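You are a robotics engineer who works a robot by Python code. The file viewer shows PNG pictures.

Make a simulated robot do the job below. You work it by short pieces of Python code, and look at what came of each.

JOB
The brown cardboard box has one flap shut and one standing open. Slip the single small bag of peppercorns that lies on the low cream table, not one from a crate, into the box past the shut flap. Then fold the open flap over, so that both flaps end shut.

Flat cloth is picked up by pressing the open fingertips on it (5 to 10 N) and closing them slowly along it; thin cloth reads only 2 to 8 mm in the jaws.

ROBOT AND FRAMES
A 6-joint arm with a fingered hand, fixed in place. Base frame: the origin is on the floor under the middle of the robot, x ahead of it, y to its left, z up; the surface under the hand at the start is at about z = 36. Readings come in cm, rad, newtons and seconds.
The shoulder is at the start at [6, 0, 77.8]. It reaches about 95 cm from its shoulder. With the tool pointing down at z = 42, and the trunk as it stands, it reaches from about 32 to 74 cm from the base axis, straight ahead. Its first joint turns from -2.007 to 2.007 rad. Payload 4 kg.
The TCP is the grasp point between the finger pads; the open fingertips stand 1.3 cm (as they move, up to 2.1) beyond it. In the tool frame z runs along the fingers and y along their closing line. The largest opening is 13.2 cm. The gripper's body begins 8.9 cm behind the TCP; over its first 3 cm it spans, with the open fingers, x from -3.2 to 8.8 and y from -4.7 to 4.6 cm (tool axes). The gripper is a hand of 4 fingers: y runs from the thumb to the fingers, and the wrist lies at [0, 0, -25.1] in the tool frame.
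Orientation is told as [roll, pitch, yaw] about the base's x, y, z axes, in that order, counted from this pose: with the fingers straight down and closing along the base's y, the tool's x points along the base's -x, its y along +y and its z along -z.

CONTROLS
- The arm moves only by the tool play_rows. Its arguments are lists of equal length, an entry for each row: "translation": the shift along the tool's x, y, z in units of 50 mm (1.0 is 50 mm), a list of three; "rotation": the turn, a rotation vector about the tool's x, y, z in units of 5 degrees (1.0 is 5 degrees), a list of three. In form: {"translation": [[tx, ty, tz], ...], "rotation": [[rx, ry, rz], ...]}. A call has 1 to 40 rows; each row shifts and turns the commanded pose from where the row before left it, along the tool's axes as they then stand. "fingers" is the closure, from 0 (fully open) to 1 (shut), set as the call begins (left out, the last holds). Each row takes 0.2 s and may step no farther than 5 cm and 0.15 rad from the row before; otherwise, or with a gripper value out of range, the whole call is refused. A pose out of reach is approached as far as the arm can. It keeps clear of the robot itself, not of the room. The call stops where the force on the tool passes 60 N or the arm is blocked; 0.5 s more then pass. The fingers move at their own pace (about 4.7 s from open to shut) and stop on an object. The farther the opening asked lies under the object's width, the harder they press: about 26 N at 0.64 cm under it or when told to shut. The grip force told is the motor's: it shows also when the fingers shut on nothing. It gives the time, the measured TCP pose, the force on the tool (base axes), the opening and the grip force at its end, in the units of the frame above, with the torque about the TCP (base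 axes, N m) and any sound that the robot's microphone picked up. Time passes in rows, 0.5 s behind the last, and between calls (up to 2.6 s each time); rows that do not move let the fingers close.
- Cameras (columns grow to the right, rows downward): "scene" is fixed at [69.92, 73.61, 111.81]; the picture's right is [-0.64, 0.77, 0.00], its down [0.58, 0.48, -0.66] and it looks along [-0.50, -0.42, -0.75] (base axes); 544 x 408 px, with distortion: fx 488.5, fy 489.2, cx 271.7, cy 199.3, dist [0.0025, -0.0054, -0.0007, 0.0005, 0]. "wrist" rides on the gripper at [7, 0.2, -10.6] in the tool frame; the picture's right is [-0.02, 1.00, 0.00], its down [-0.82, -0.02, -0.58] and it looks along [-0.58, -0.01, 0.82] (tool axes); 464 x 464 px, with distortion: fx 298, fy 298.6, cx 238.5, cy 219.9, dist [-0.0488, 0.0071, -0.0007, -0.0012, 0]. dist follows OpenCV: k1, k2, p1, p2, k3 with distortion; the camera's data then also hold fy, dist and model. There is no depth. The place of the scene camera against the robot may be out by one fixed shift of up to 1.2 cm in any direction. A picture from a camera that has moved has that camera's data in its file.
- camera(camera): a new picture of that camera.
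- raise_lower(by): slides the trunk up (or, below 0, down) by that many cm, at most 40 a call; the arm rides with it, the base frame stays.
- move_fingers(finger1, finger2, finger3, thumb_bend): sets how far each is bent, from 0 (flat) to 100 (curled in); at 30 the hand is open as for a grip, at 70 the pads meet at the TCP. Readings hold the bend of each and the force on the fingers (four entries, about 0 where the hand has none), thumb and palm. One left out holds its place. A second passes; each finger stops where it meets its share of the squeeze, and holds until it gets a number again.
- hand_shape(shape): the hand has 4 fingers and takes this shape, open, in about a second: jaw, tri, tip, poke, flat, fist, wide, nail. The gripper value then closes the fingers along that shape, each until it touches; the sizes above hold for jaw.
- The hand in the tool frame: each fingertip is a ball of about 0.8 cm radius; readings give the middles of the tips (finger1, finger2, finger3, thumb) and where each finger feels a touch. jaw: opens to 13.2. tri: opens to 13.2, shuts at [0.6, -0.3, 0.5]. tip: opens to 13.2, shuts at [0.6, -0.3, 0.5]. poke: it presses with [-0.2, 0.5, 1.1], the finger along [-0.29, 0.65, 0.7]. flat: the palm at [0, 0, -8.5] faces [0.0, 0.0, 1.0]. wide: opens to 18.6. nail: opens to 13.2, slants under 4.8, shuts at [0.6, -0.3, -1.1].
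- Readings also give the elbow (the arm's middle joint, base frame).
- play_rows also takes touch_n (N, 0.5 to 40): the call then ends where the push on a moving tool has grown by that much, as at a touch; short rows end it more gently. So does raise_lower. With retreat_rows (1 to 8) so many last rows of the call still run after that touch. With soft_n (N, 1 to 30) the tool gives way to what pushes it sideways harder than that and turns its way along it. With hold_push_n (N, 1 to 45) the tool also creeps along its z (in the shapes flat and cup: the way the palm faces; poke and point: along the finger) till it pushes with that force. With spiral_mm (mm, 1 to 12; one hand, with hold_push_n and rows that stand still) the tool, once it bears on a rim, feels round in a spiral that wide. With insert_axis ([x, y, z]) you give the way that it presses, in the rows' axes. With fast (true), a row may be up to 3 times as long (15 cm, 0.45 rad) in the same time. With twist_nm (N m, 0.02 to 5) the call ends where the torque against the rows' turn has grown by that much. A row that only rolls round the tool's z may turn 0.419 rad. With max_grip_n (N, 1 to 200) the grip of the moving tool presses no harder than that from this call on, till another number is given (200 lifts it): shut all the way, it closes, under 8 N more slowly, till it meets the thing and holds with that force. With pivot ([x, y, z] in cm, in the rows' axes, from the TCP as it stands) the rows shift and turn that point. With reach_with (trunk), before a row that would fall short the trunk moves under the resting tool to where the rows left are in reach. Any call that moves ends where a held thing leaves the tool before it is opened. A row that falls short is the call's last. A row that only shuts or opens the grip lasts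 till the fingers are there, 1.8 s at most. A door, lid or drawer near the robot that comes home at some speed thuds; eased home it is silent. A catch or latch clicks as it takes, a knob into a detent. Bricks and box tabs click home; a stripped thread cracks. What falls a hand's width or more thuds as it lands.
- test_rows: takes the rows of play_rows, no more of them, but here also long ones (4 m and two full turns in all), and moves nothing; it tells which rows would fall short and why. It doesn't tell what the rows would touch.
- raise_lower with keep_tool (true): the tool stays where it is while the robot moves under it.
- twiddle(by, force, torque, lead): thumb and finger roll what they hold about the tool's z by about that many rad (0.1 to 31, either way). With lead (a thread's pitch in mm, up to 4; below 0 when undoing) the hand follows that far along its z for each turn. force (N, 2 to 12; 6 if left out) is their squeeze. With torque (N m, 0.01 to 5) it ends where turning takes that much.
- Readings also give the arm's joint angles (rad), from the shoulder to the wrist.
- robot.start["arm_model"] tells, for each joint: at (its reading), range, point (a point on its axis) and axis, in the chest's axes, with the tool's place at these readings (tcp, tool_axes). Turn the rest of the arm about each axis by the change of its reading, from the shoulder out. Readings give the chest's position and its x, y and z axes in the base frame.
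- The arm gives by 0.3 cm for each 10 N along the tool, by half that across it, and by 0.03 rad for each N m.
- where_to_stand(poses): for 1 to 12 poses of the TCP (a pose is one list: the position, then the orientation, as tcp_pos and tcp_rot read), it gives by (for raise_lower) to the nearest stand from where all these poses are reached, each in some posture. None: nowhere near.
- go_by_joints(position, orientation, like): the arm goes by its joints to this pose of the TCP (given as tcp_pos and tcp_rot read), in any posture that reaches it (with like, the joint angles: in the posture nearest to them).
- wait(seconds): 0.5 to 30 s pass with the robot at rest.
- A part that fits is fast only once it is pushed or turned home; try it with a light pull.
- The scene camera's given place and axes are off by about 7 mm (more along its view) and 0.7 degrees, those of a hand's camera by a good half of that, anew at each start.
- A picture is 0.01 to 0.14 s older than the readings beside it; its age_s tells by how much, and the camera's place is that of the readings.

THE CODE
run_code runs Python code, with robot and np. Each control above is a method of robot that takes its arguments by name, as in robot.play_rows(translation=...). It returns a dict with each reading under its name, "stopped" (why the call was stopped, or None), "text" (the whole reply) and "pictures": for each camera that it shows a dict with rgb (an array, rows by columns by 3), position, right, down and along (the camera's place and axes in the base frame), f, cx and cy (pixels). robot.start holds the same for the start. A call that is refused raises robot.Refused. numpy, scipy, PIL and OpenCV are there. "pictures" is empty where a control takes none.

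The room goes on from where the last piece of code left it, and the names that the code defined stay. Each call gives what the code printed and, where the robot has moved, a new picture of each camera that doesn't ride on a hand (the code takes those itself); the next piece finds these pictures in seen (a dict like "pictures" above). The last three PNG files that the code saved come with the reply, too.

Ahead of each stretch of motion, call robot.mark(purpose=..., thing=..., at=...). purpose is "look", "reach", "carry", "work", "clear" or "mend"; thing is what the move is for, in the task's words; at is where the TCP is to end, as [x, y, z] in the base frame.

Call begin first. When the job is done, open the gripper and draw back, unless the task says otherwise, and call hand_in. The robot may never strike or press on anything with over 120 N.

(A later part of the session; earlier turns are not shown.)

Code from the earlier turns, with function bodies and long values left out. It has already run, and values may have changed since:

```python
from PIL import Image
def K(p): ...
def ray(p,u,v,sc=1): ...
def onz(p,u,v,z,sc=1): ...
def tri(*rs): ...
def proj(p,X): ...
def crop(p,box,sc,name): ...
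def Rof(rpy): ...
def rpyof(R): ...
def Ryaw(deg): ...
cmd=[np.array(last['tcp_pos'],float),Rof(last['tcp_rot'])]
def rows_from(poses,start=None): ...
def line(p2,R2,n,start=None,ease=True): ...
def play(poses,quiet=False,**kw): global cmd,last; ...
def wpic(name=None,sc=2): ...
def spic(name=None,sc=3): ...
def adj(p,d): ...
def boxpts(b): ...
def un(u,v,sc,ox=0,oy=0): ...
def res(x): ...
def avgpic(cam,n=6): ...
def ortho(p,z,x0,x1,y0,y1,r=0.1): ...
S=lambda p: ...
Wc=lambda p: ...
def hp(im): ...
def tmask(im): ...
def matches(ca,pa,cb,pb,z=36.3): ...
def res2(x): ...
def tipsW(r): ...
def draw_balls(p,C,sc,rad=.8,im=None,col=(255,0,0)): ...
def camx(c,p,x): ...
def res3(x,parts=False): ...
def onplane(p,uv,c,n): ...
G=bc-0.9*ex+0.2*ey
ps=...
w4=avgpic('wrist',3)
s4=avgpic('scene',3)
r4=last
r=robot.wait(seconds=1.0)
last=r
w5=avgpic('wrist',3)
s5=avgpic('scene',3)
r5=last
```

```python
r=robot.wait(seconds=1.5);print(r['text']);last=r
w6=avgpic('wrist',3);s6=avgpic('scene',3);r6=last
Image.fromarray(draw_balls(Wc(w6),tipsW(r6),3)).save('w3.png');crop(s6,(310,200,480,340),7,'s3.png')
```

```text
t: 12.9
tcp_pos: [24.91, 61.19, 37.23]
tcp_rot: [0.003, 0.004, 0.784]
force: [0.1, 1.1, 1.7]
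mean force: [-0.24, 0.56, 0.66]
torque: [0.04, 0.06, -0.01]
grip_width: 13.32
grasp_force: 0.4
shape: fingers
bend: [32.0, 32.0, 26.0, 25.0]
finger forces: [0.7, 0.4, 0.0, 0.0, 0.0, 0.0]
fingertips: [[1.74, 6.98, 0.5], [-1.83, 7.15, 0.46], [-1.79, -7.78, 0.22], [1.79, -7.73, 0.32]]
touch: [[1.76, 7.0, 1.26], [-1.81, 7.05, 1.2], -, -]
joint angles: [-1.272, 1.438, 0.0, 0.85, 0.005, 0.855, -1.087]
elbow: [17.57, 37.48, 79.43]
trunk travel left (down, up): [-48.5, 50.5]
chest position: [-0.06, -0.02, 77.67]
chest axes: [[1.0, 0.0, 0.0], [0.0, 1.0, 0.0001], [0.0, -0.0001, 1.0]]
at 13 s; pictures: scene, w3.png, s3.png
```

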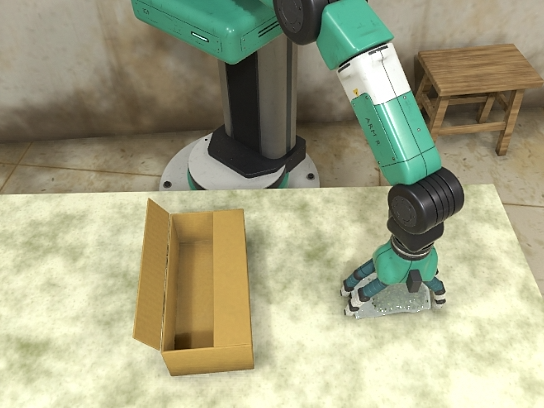

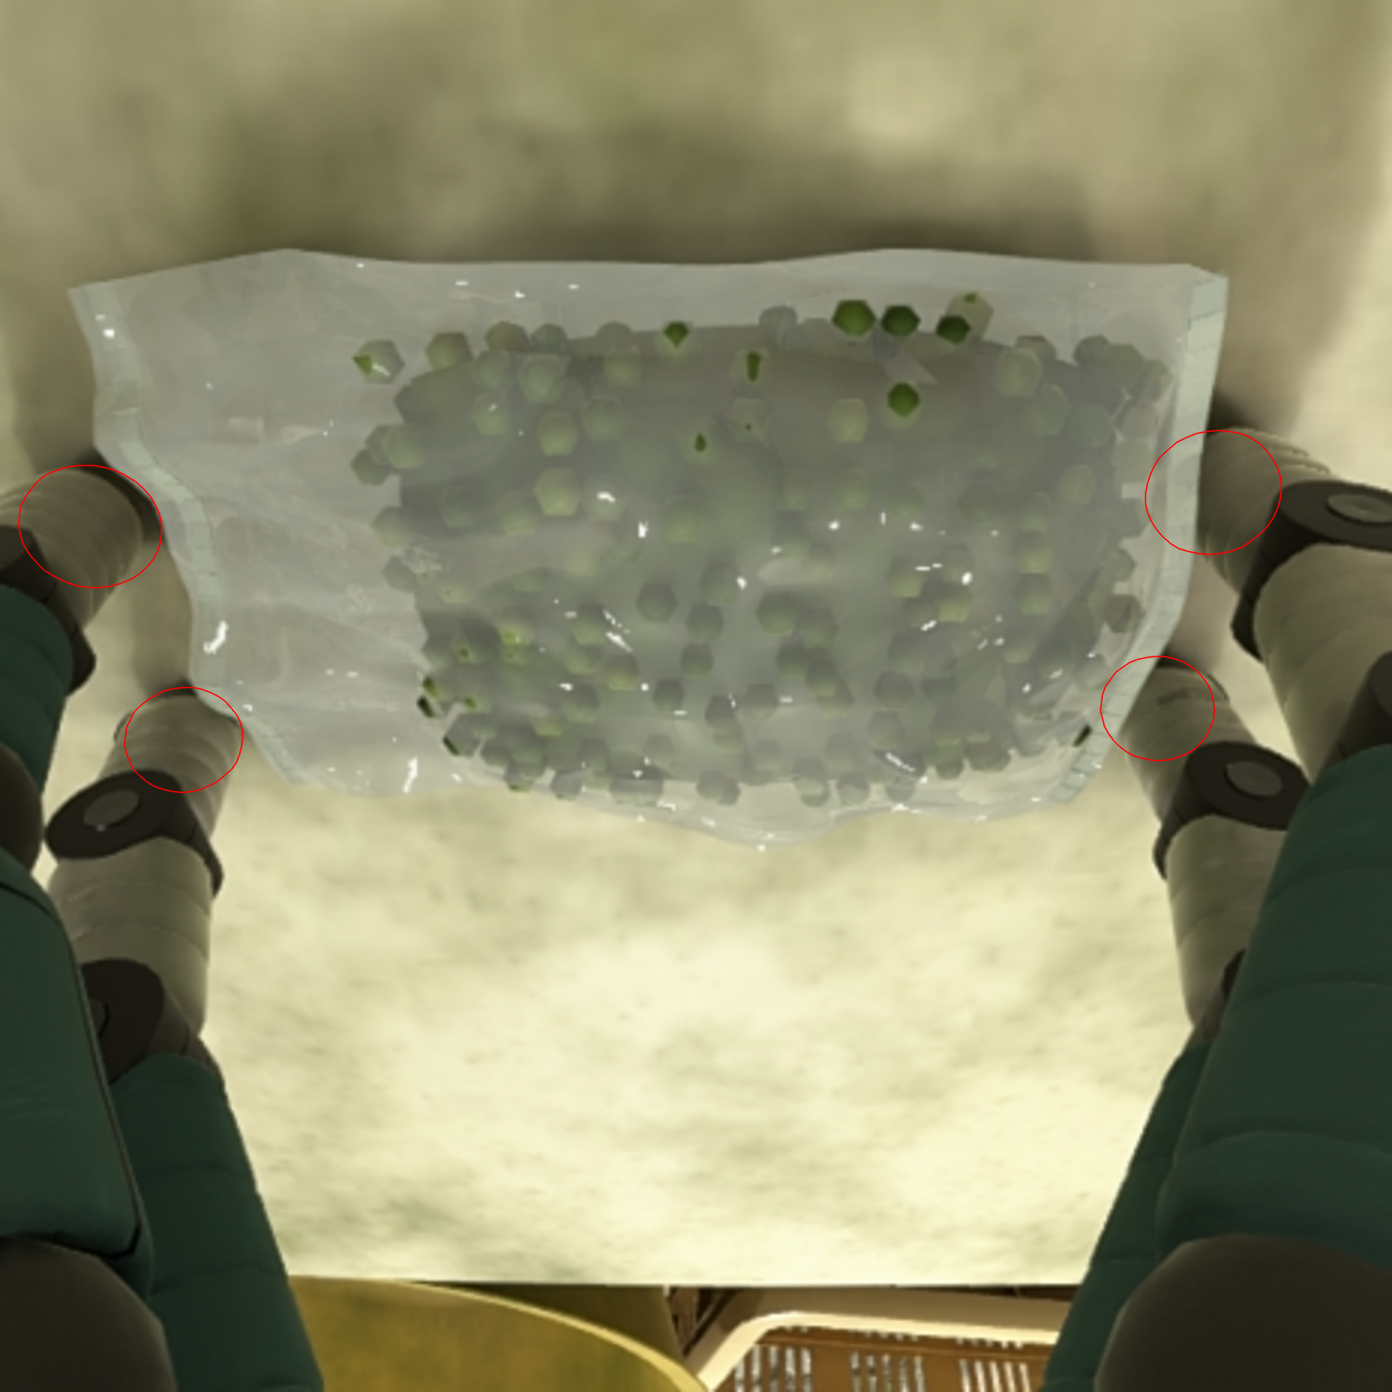

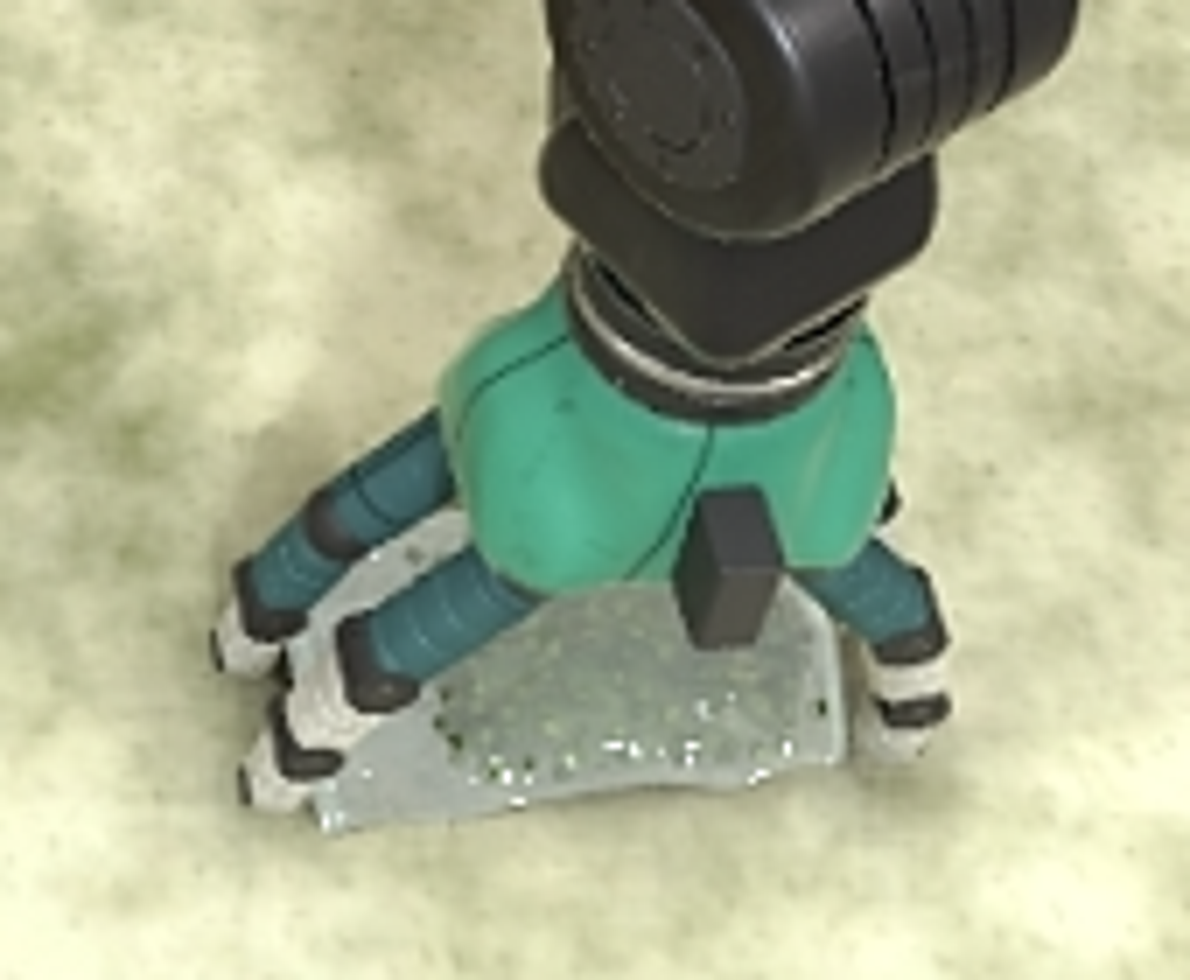

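```python
p=cmd[0]+[0,0,.1]
play([(p,cmd[1])]*7,fingers=0.2,max_grip_n=8)
w6=avgpic('wrist',3);s6=avgpic('scene',3);r6=last
Image.fromarray(draw_balls(Wc(w6),tipsW(r6),3)).save('w3.png');crop(s6,(310,200,480,340),7,'s3.png')
```

```text
t: 14.8
tcp_pos: [24.83, 61.45, 37.5]
tcp_rot: [0.002, 0.002, 0.783]
force: [-0.1, -0.1, 3.8]
mean force: [0.14, -0.05, 3.81]
torque: [0.07, -0.03, 0.05]
grip_width: 8.33
grasp_force: 1.4
shape: jaw
bend: [46.0, 46.0, 45.0, 44.0]
finger forces: [0.1, 2.4, 1.7, 0.0, 0.0, 0.0]
fingertips: [[1.82, 4.84, 0.58], [-1.78, 4.82, 0.6], [-1.83, -4.91, 0.47], [1.72, -5.31, 0.52]]
touch: [-, [-1.75, 5.02, 1.48], [-1.7, -5.2, 1.38], -]
joint angles: [-1.272, 1.433, 0.0, 0.853, 0.002, 0.855, -1.084]
elbow: [17.5, 37.65, 79.56]
joints allow a turn about the tool's z of: [4.014, -1.92]
trunk travel left (down, up): [-48.5, 50.5]
chest position: [-0.07, -0.04, 77.67]
chest axes: [[1.0, 0.0, 0.0001], [0.0, 1.0, 0.0003], [-0.0001, -0.0003, 1.0]]
at 15 s; pictures: scene, w3.png, s3.png
```

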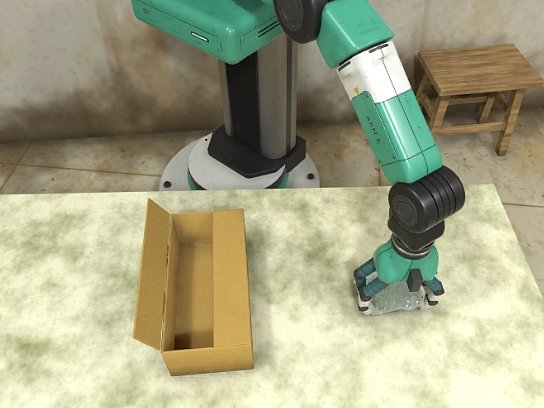

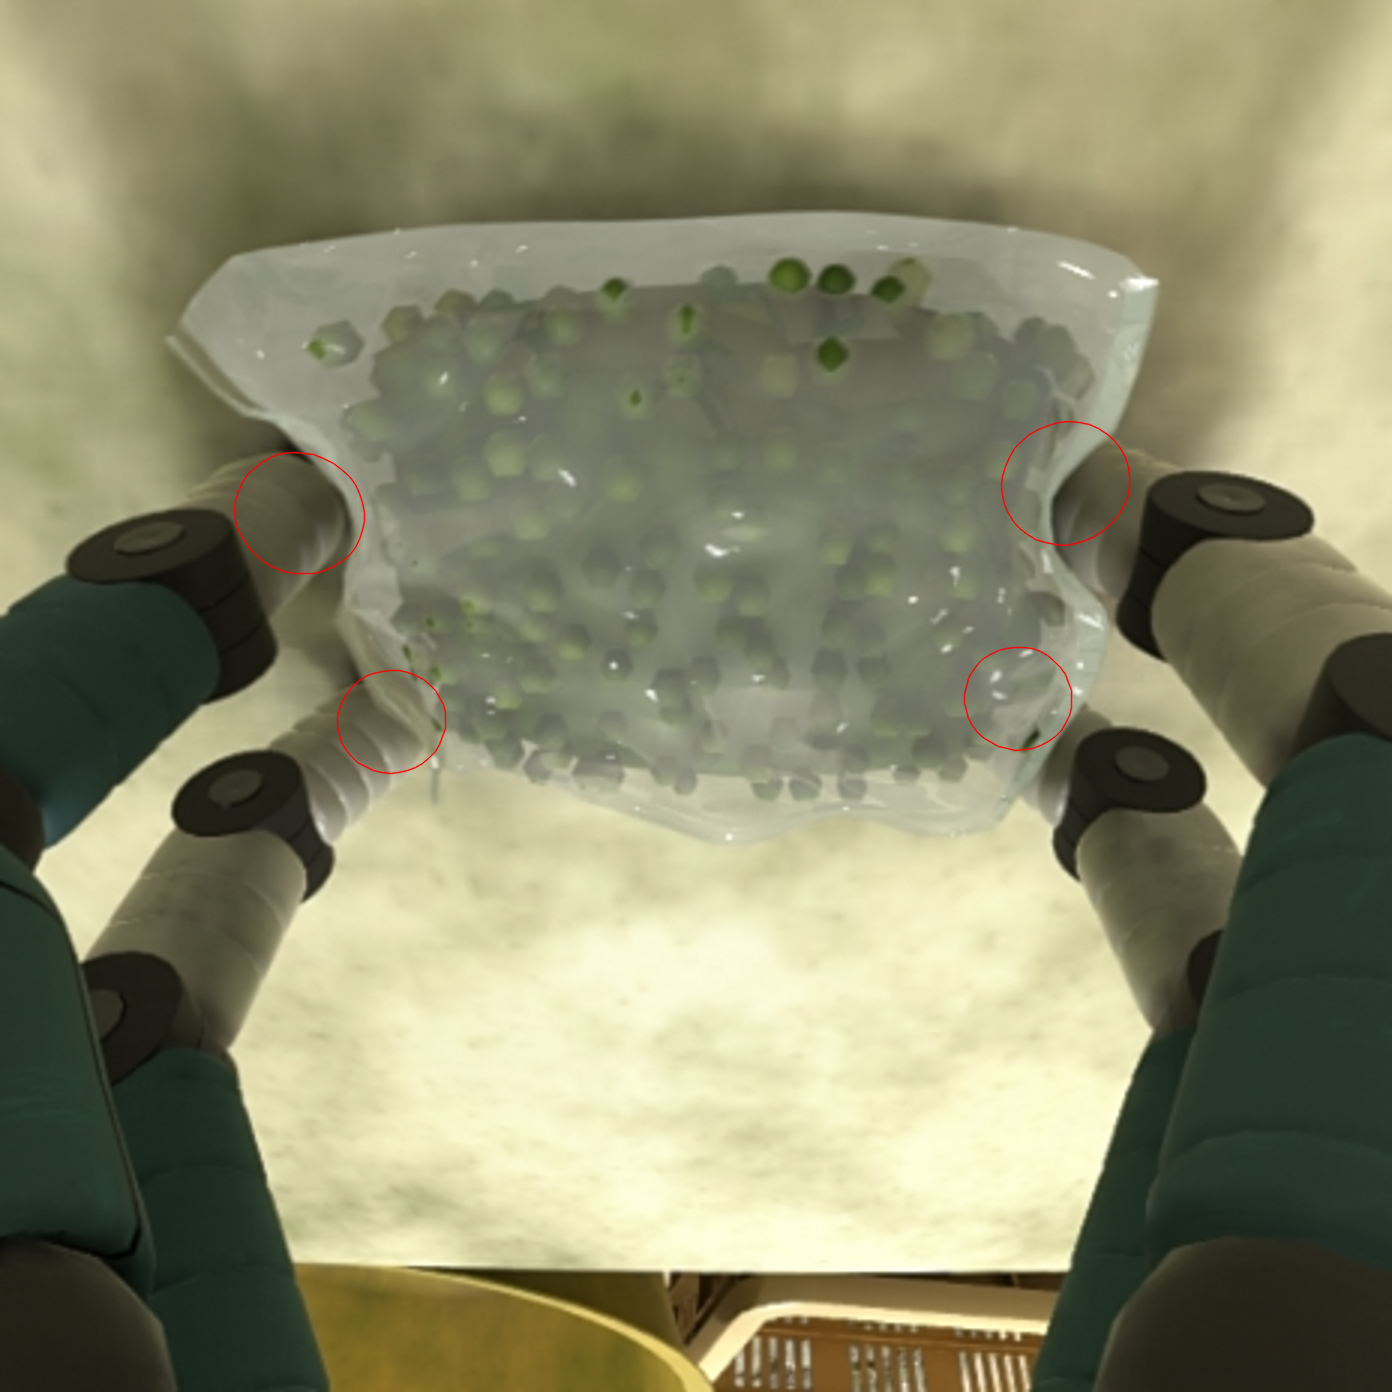

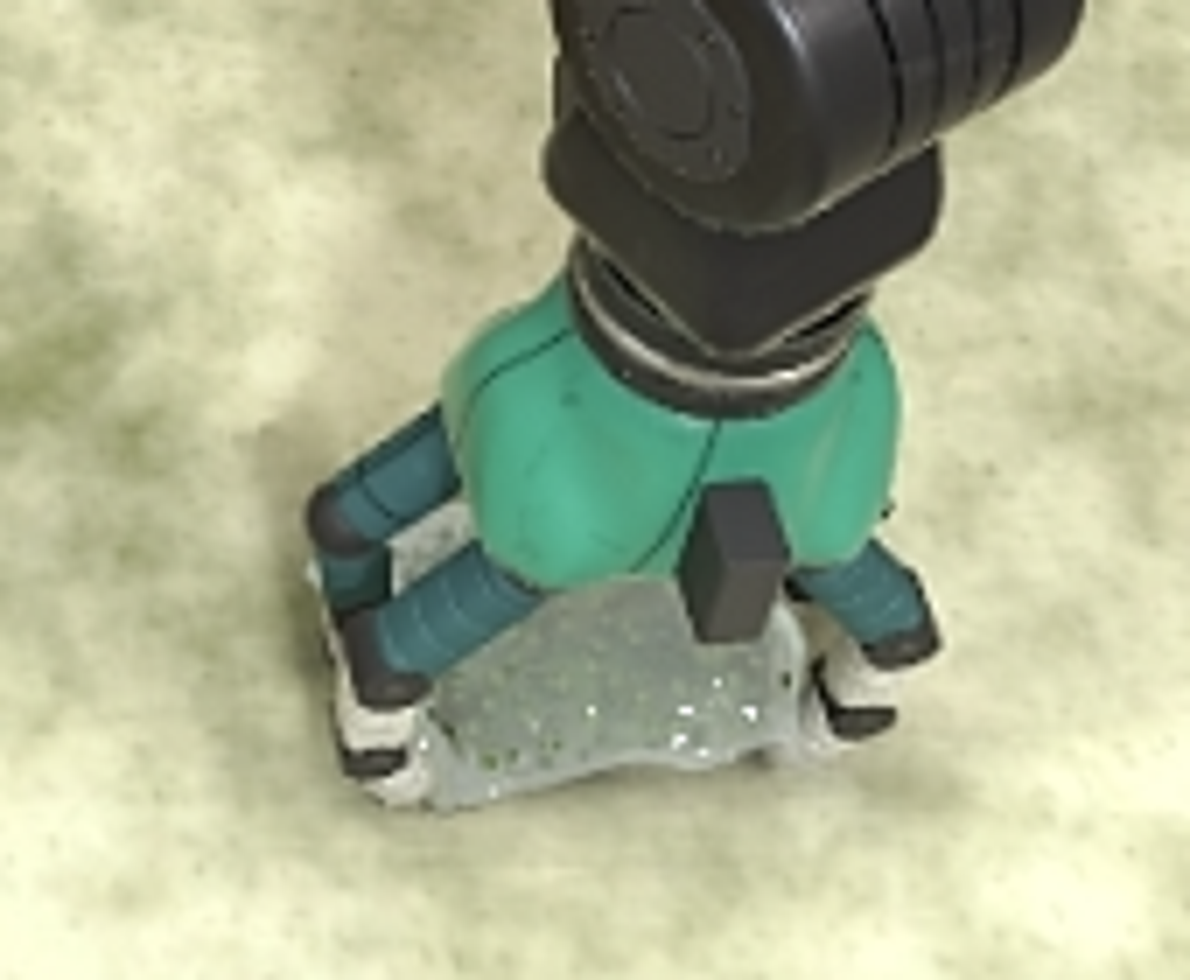

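```python
rr=robot.camera(camera='wrist');print({k:v for k,v in rr.items() if k!='pictures'})
w7=avgpic('wrist',3);s7=avgpic('scene',3)
Image.fromarray(draw_balls(Wc(w7),tipsW(r6),3)).save('w3.png');crop(s7,(310,200,480,340),7,'s3.png')
```

```text
{'stopped': None, 'text': 'taken', 'taken': ''}
at 17 s; pictures: w3.png, s3.png
```

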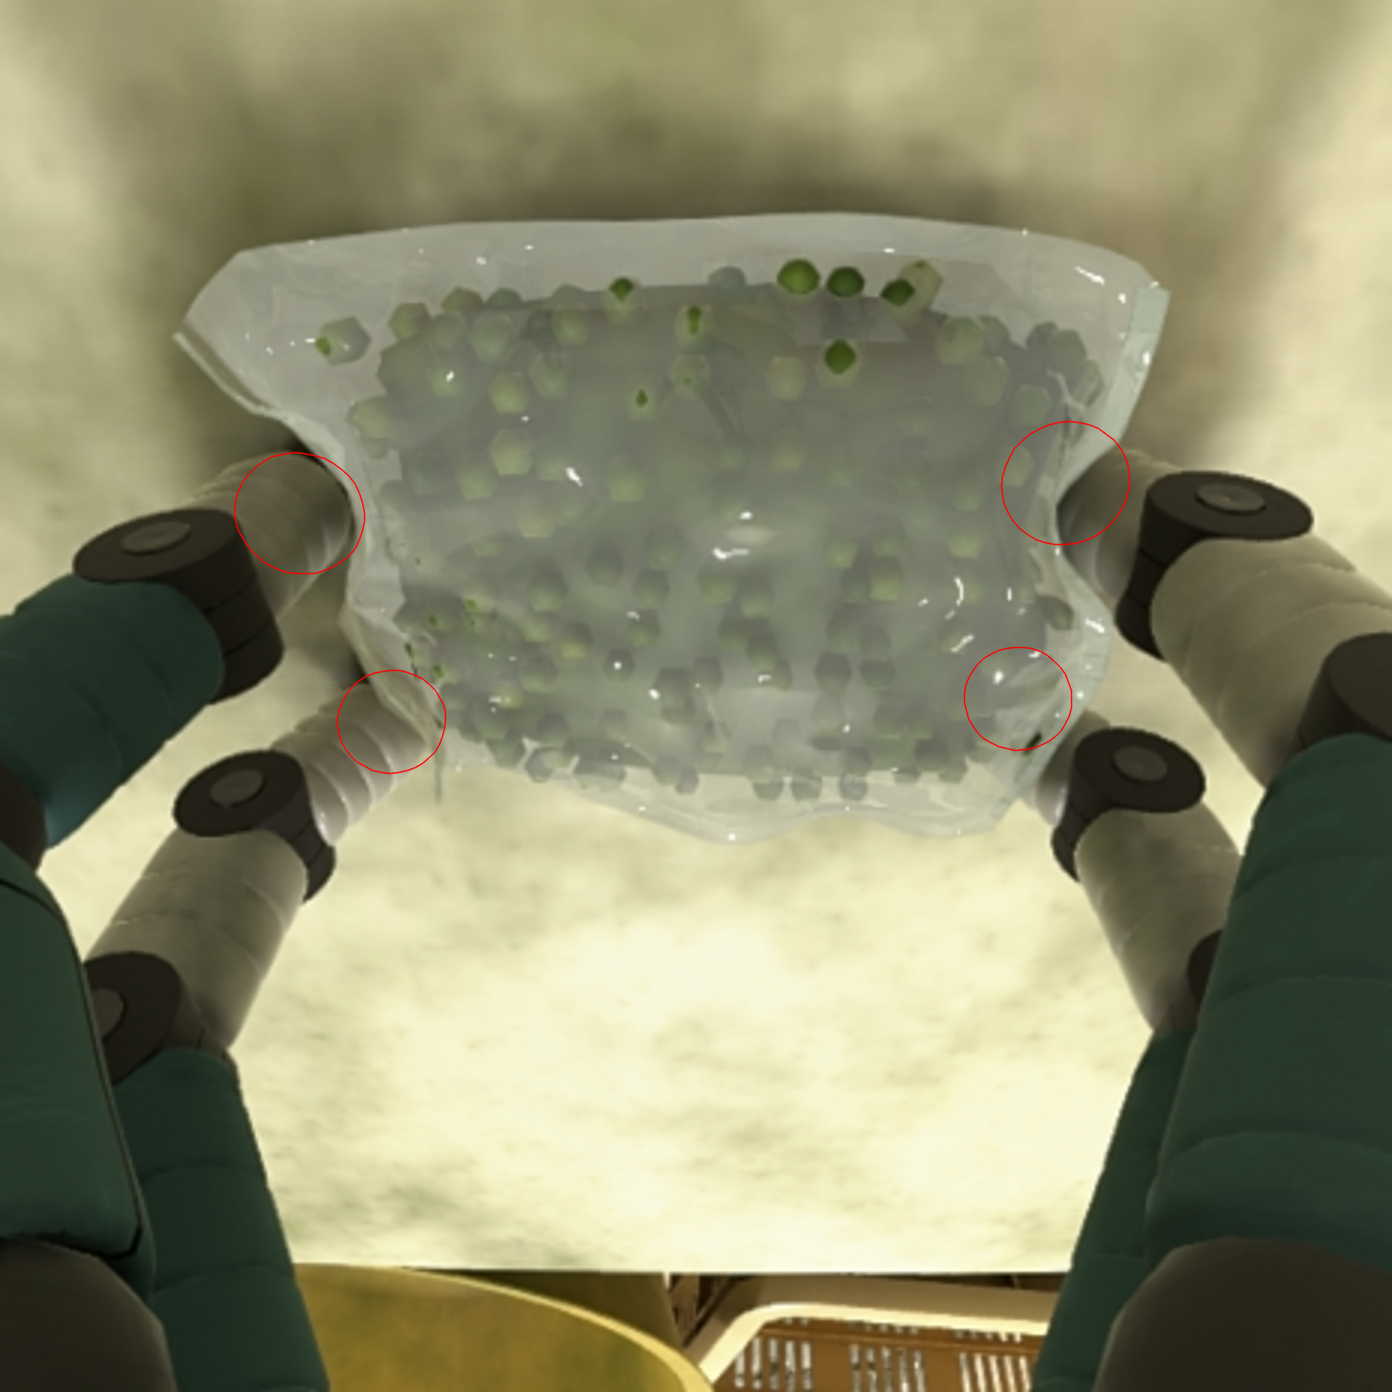

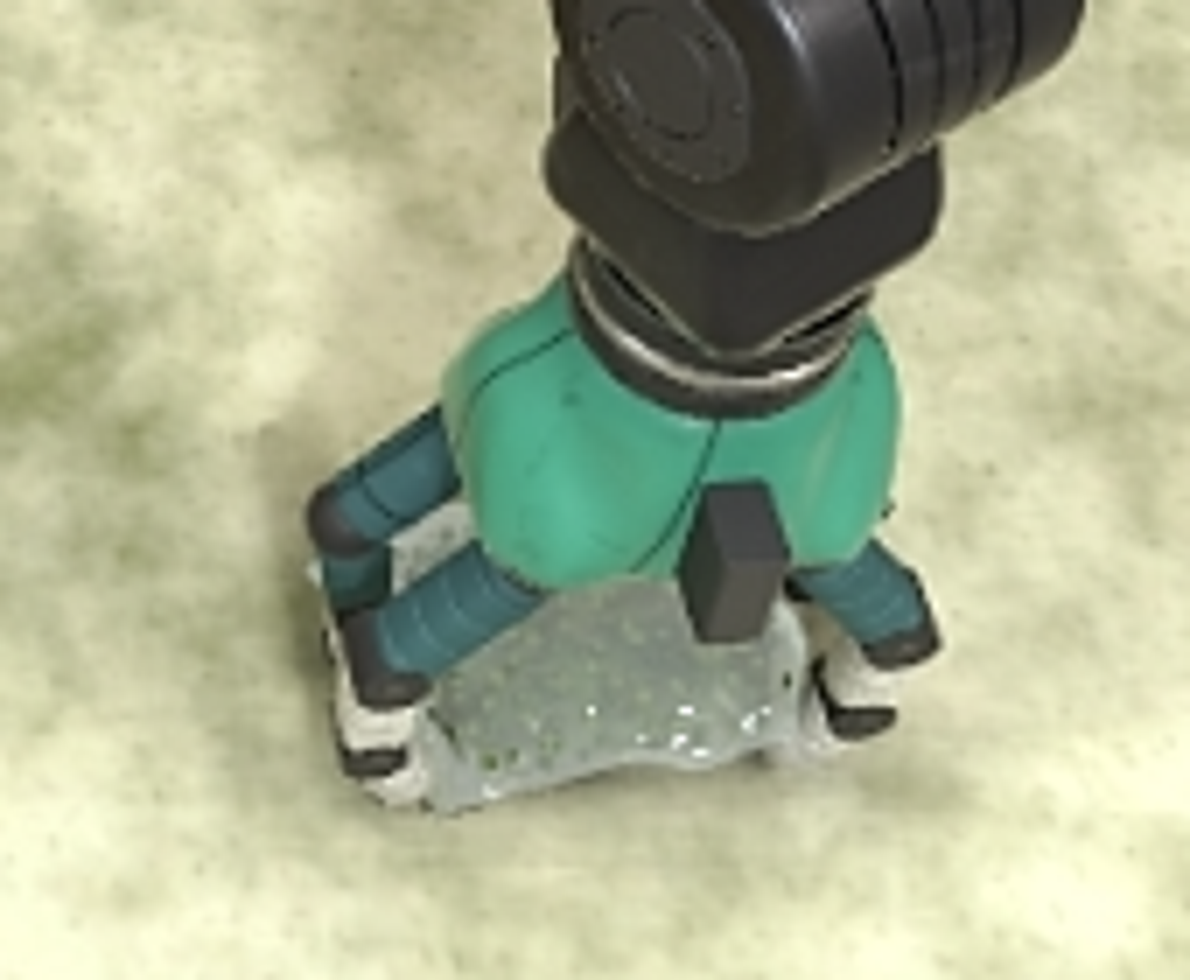

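```python
p=cmd[0]+[0,0,.15]
play([(p,cmd[1])]*5,fingers=0.5,max_grip_n=6)
w6=avgpic('wrist',3);s6=avgpic('scene',3);r6=last
Image.fromarray(draw_balls(Wc(w6),tipsW(r6),3)).save('w3.png');crop(s6,(310,200,480,340),7,'s3.png')
```

```text
t: 18.1
tcp_pos: [24.78, 61.35, 37.42]
tcp_rot: [0.0, 0.004, 0.783]
force: [0.7, 0.3, 1.2]
mean force: [0.15, -0.19, 1.68]
torque: [0.06, -0.02, 0.02]
grip_width: 5.14
grasp_force: 1.5
shape: jaw
bend: [56.0, 57.0, 57.0, 53.0]
finger forces: [0.1, 1.4, 0.0, 0.0, 0.0, 0.0]
fingertips: [[1.82, 3.11, 0.52], [-1.85, 2.95, 0.57], [-1.76, -2.95, 0.38], [1.77, -3.58, 0.52]]
touch: [-, [-2.02, 2.91, 1.44], -, -]
joint angles: [-1.272, 1.435, 0.0, 0.853, 0.003, 0.857, -1.084]
elbow: [17.5, 37.65, 79.56]
joints allow a turn about the tool's z of: [4.014, -1.92]
trunk travel left (down, up): [-48.5, 50.5]
chest position: [-0.06, -0.03, 77.67]
chest axes: [[1.0, 0.0, 0.0], [0.0, 1.0, 0.0001], [0.0, -0.0001, 1.0]]
at 19 s; pictures: scene, w3.png, s3.png
```

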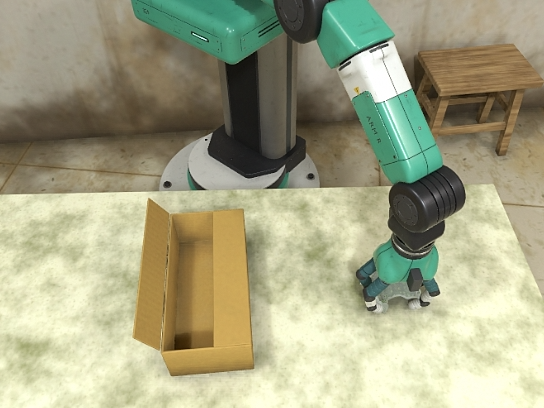

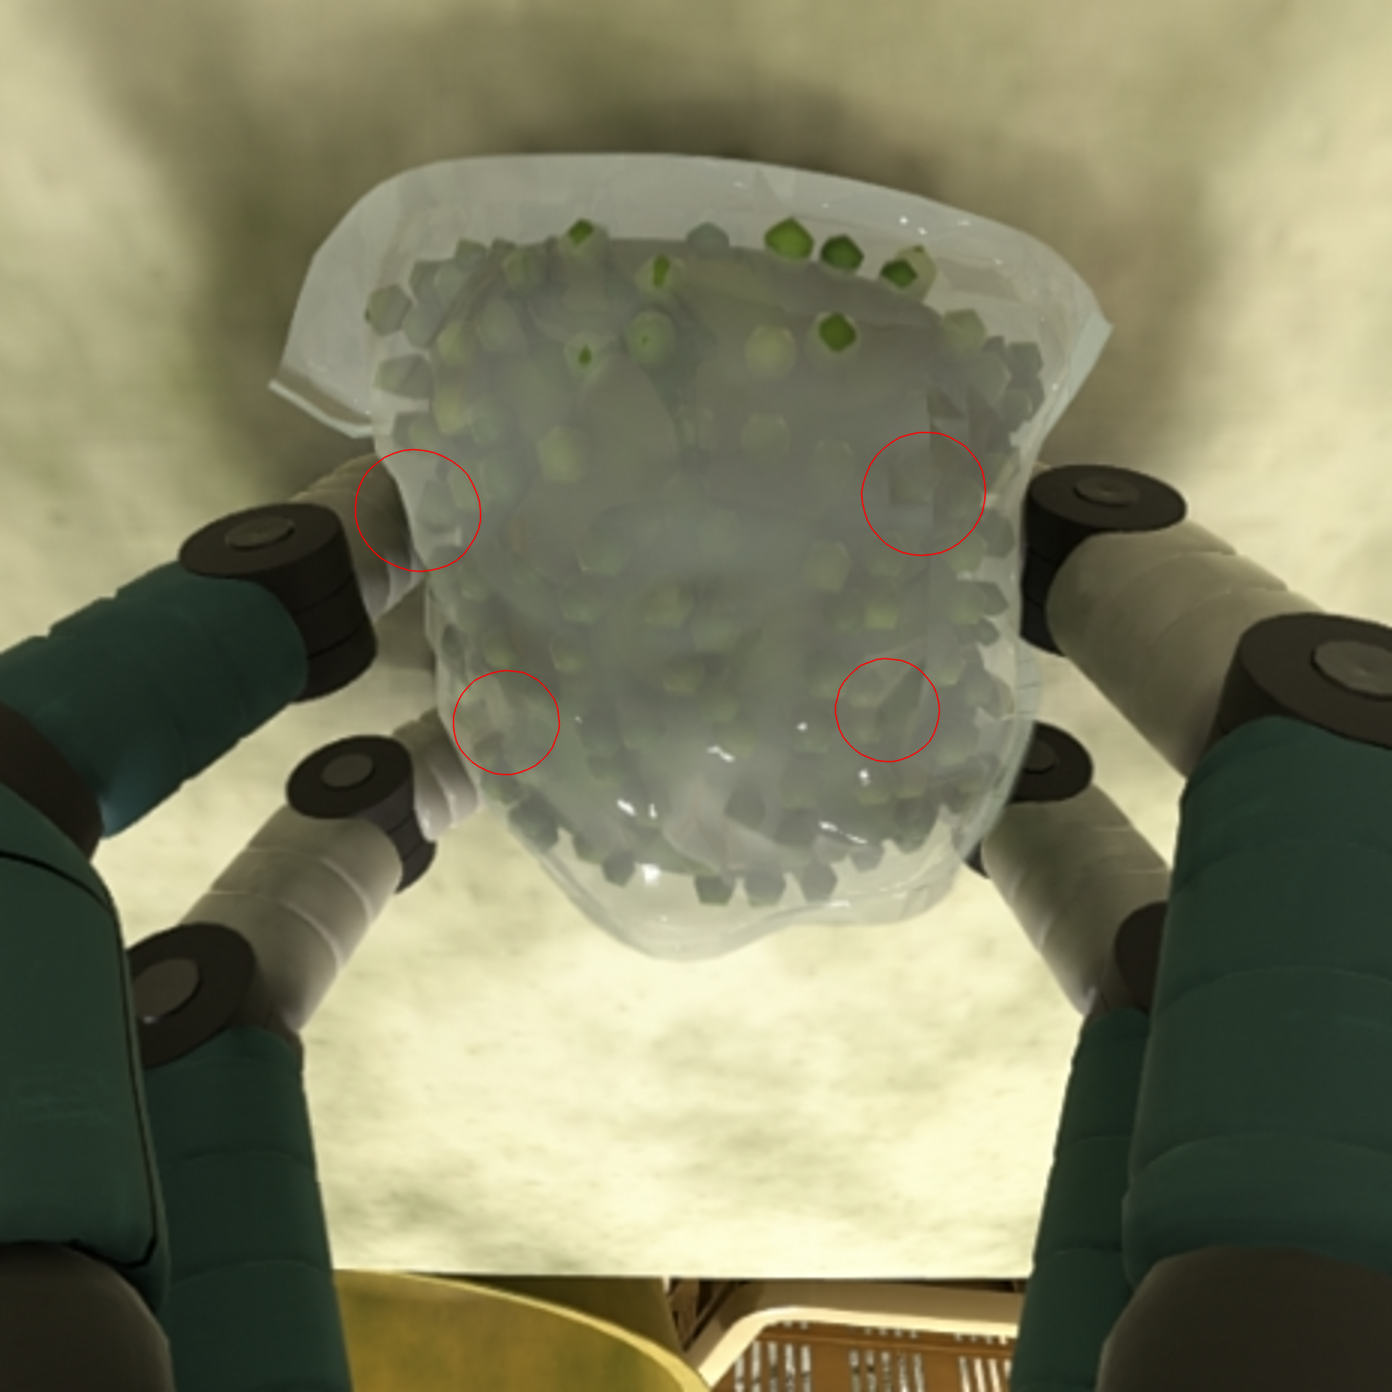

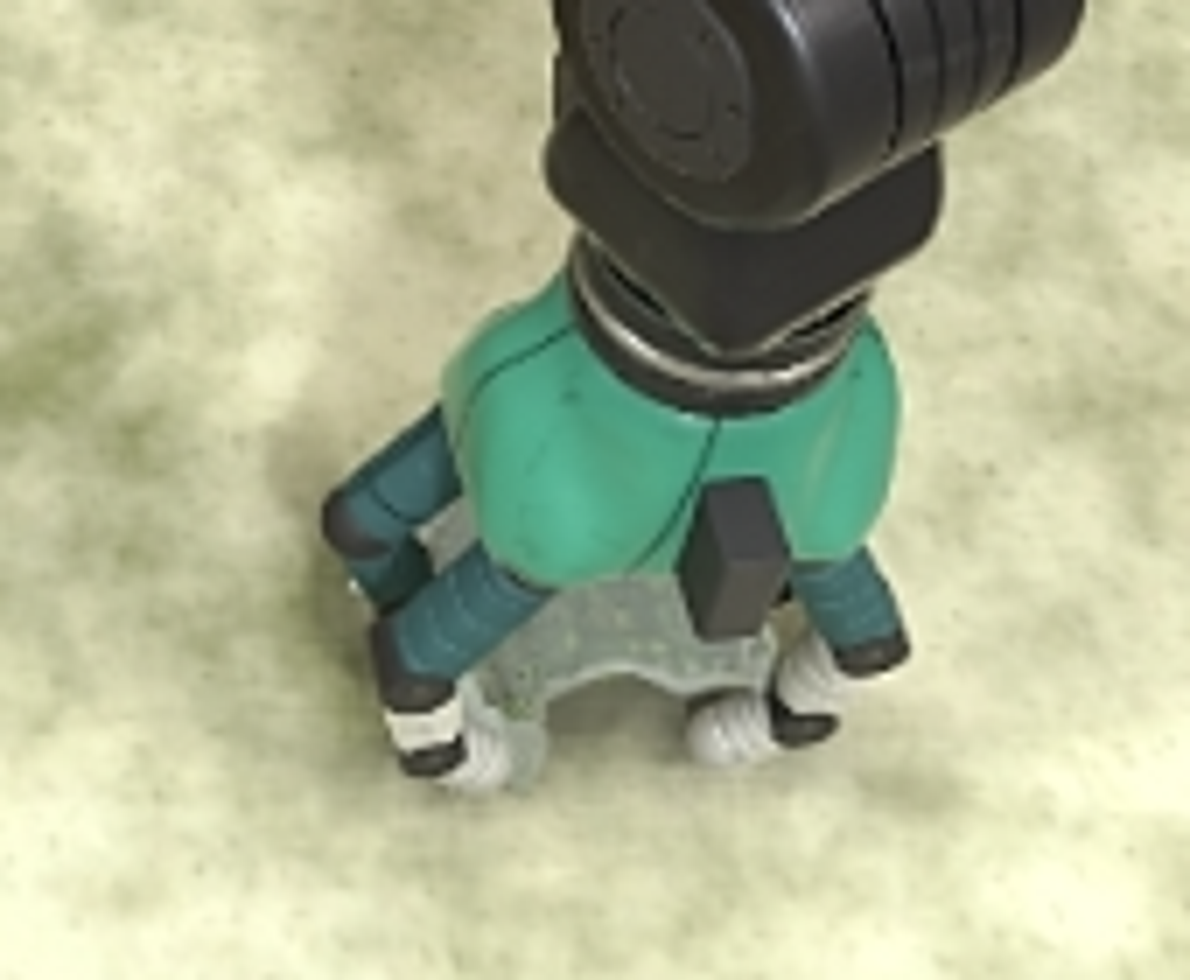

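```python
w7=avgpic('wrist',5);s7=avgpic('scene',8)
Image.fromarray(draw_balls(Wc(w7),tipsW(r6),3)).save('w3.png');crop(s7,(345,255,450,325),13,'s3.png')
def tool(P,r): return Rof(r['tcp_rot']).T@(P-[0,0,.62]-np.array(r['tcp_pos']))
for n,a,b in [('farmid',(612,670),(685,960)),('farR',(685,698),(900,922)),('FRc',(772,680),(1010,780))]:
    P,e=tri(ray(S(s6),*un(*a,7,310,200)),ray(Wc(w6),*b,3));print(n,tool(P,r6),e[0])
for z in (36.7,37.2,37.7,38.2): print(z,[np.round(tool(onz(Wc(w6),*q,z,3),r6),1) for q in [(640,153),(1112,327),(268,385)]])
```

```text
farmid [-1.721 -0.271 -3.346] 0.1941945750499793
farR [-2.031  1.939 -2.512] 0.6116822374145605
FRc [-1.109  4.013 -1.208] 0.09832194376199559
36.7 [array([ 5.9, -0.3,  1.4]), array([3.9, 5.3, 1.4]), array([ 3.5, -5.2,  1.4])]
37.2 [array([ 5.9, -0.3,  0.9]), array([4. , 5. , 0.9]), array([ 3.6, -4.9,  0.9])]
37.7 [array([ 6. , -0.3,  0.4]), array([4.2, 4.8, 0.4]), array([ 3.8, -4.7,  0.4])]
38.2 [array([ 6. , -0.2, -0.1]), array([ 4.3,  4.6, -0.1]), array([ 3.9, -4.4, -0.1])]
at 22 s; pictures: w3.png, s3.png
```

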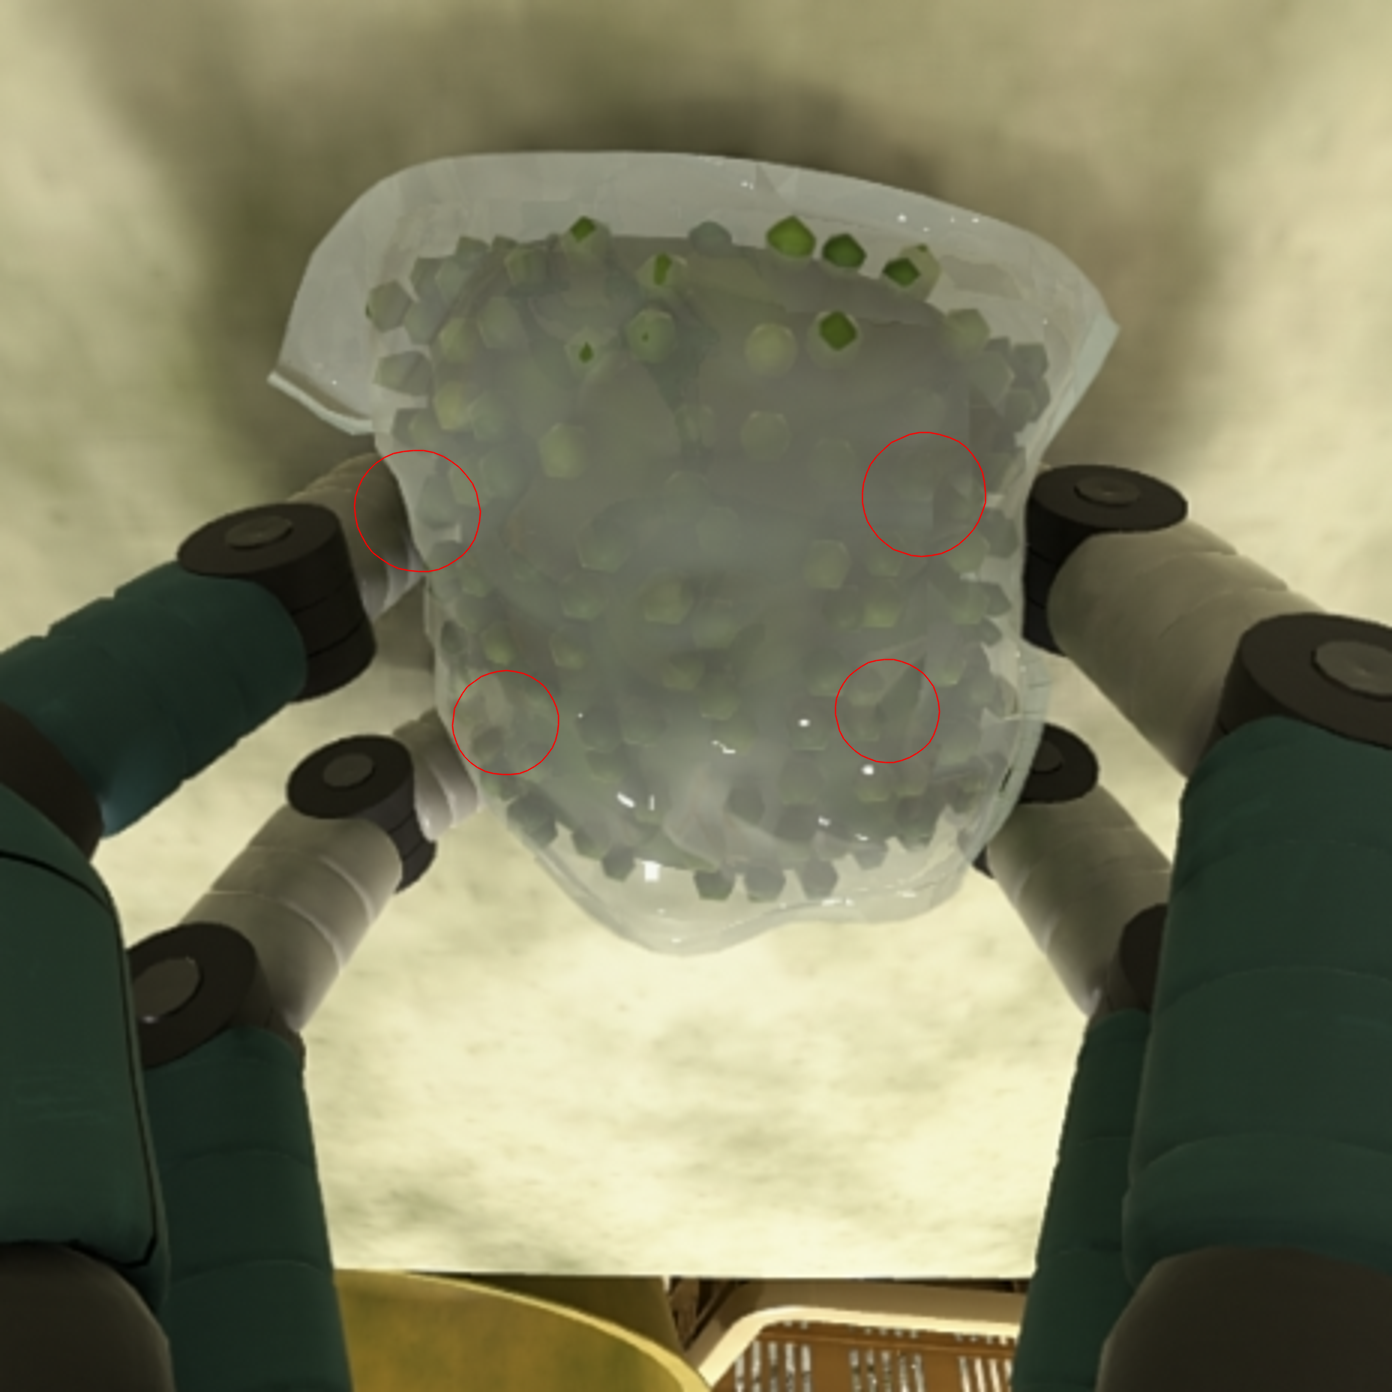

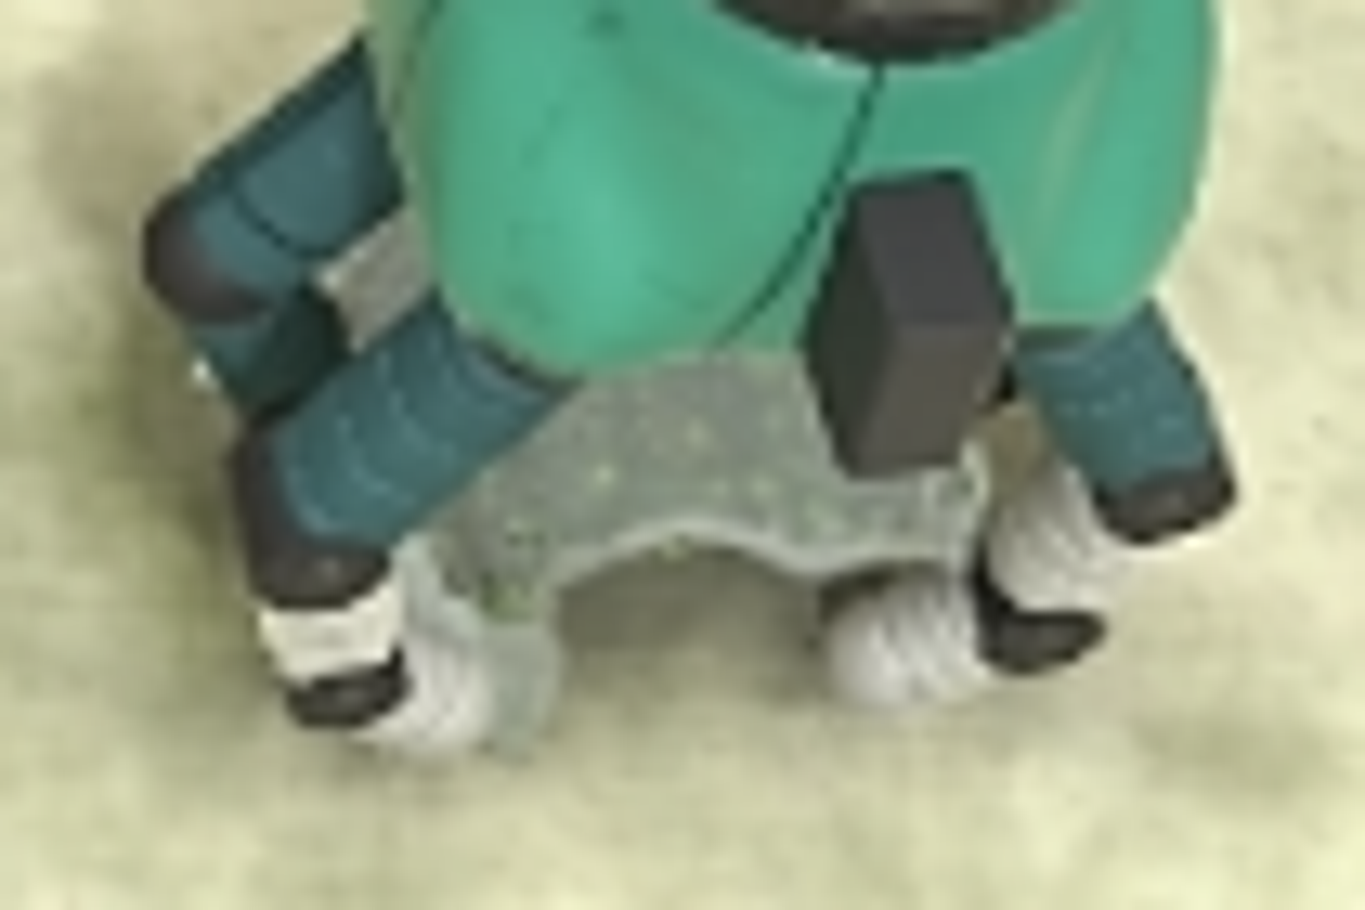

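```python
play([(cmd[0],cmd[1])]*3,fingers=0.75,max_grip_n=8)
def both(box=(335,240,460,330),sc=10):
    global wN,sN
    wN=avgpic('wrist',3);sN=avgpic('scene',5)
    Image.fromarray(draw_balls(Wc(wN),tipsW(last)+[0,0,.55],2)).save('w3.png');crop(sN,box,sc,'s3.png')
both()
```

```text
t: 26.5
tcp_pos: [24.78, 61.35, 37.37]
tcp_rot: [0.0, 0.004, 0.783]
force: [0.0, -1.2, -0.5]
mean force: [-0.02, 0.13, 0.32]
torque: [0.02, -0.03, 0.0]
grip_width: 2.37
grasp_force: 1.9
shape: jaw
bend: [68.0, 68.0, 68.0, 61.0]
finger forces: [0.1, 0.1, 0.0, 0.0, 0.0, 0.1]
fingertips: [[1.8, 1.29, 0.28], [-1.81, 1.19, 0.26], [-1.77, -1.34, 0.31], [1.72, -1.87, 0.36]]
joint angles: [-1.272, 1.435, 0.0, 0.852, 0.003, 0.857, -1.084]
elbow: [17.5, 37.65, 79.56]
joints allow a turn about the tool's z of: [4.014, -1.92]
trunk travel left (down, up): [-48.5, 50.5]
chest position: [-0.06, -0.02, 77.67]
chest axes: [[1.0, 0.0, 0.0], [0.0, 1.0, 0.0], [0.0, 0.0, 1.0]]
at 27 s; pictures: scene, w3.png, s3.png
```

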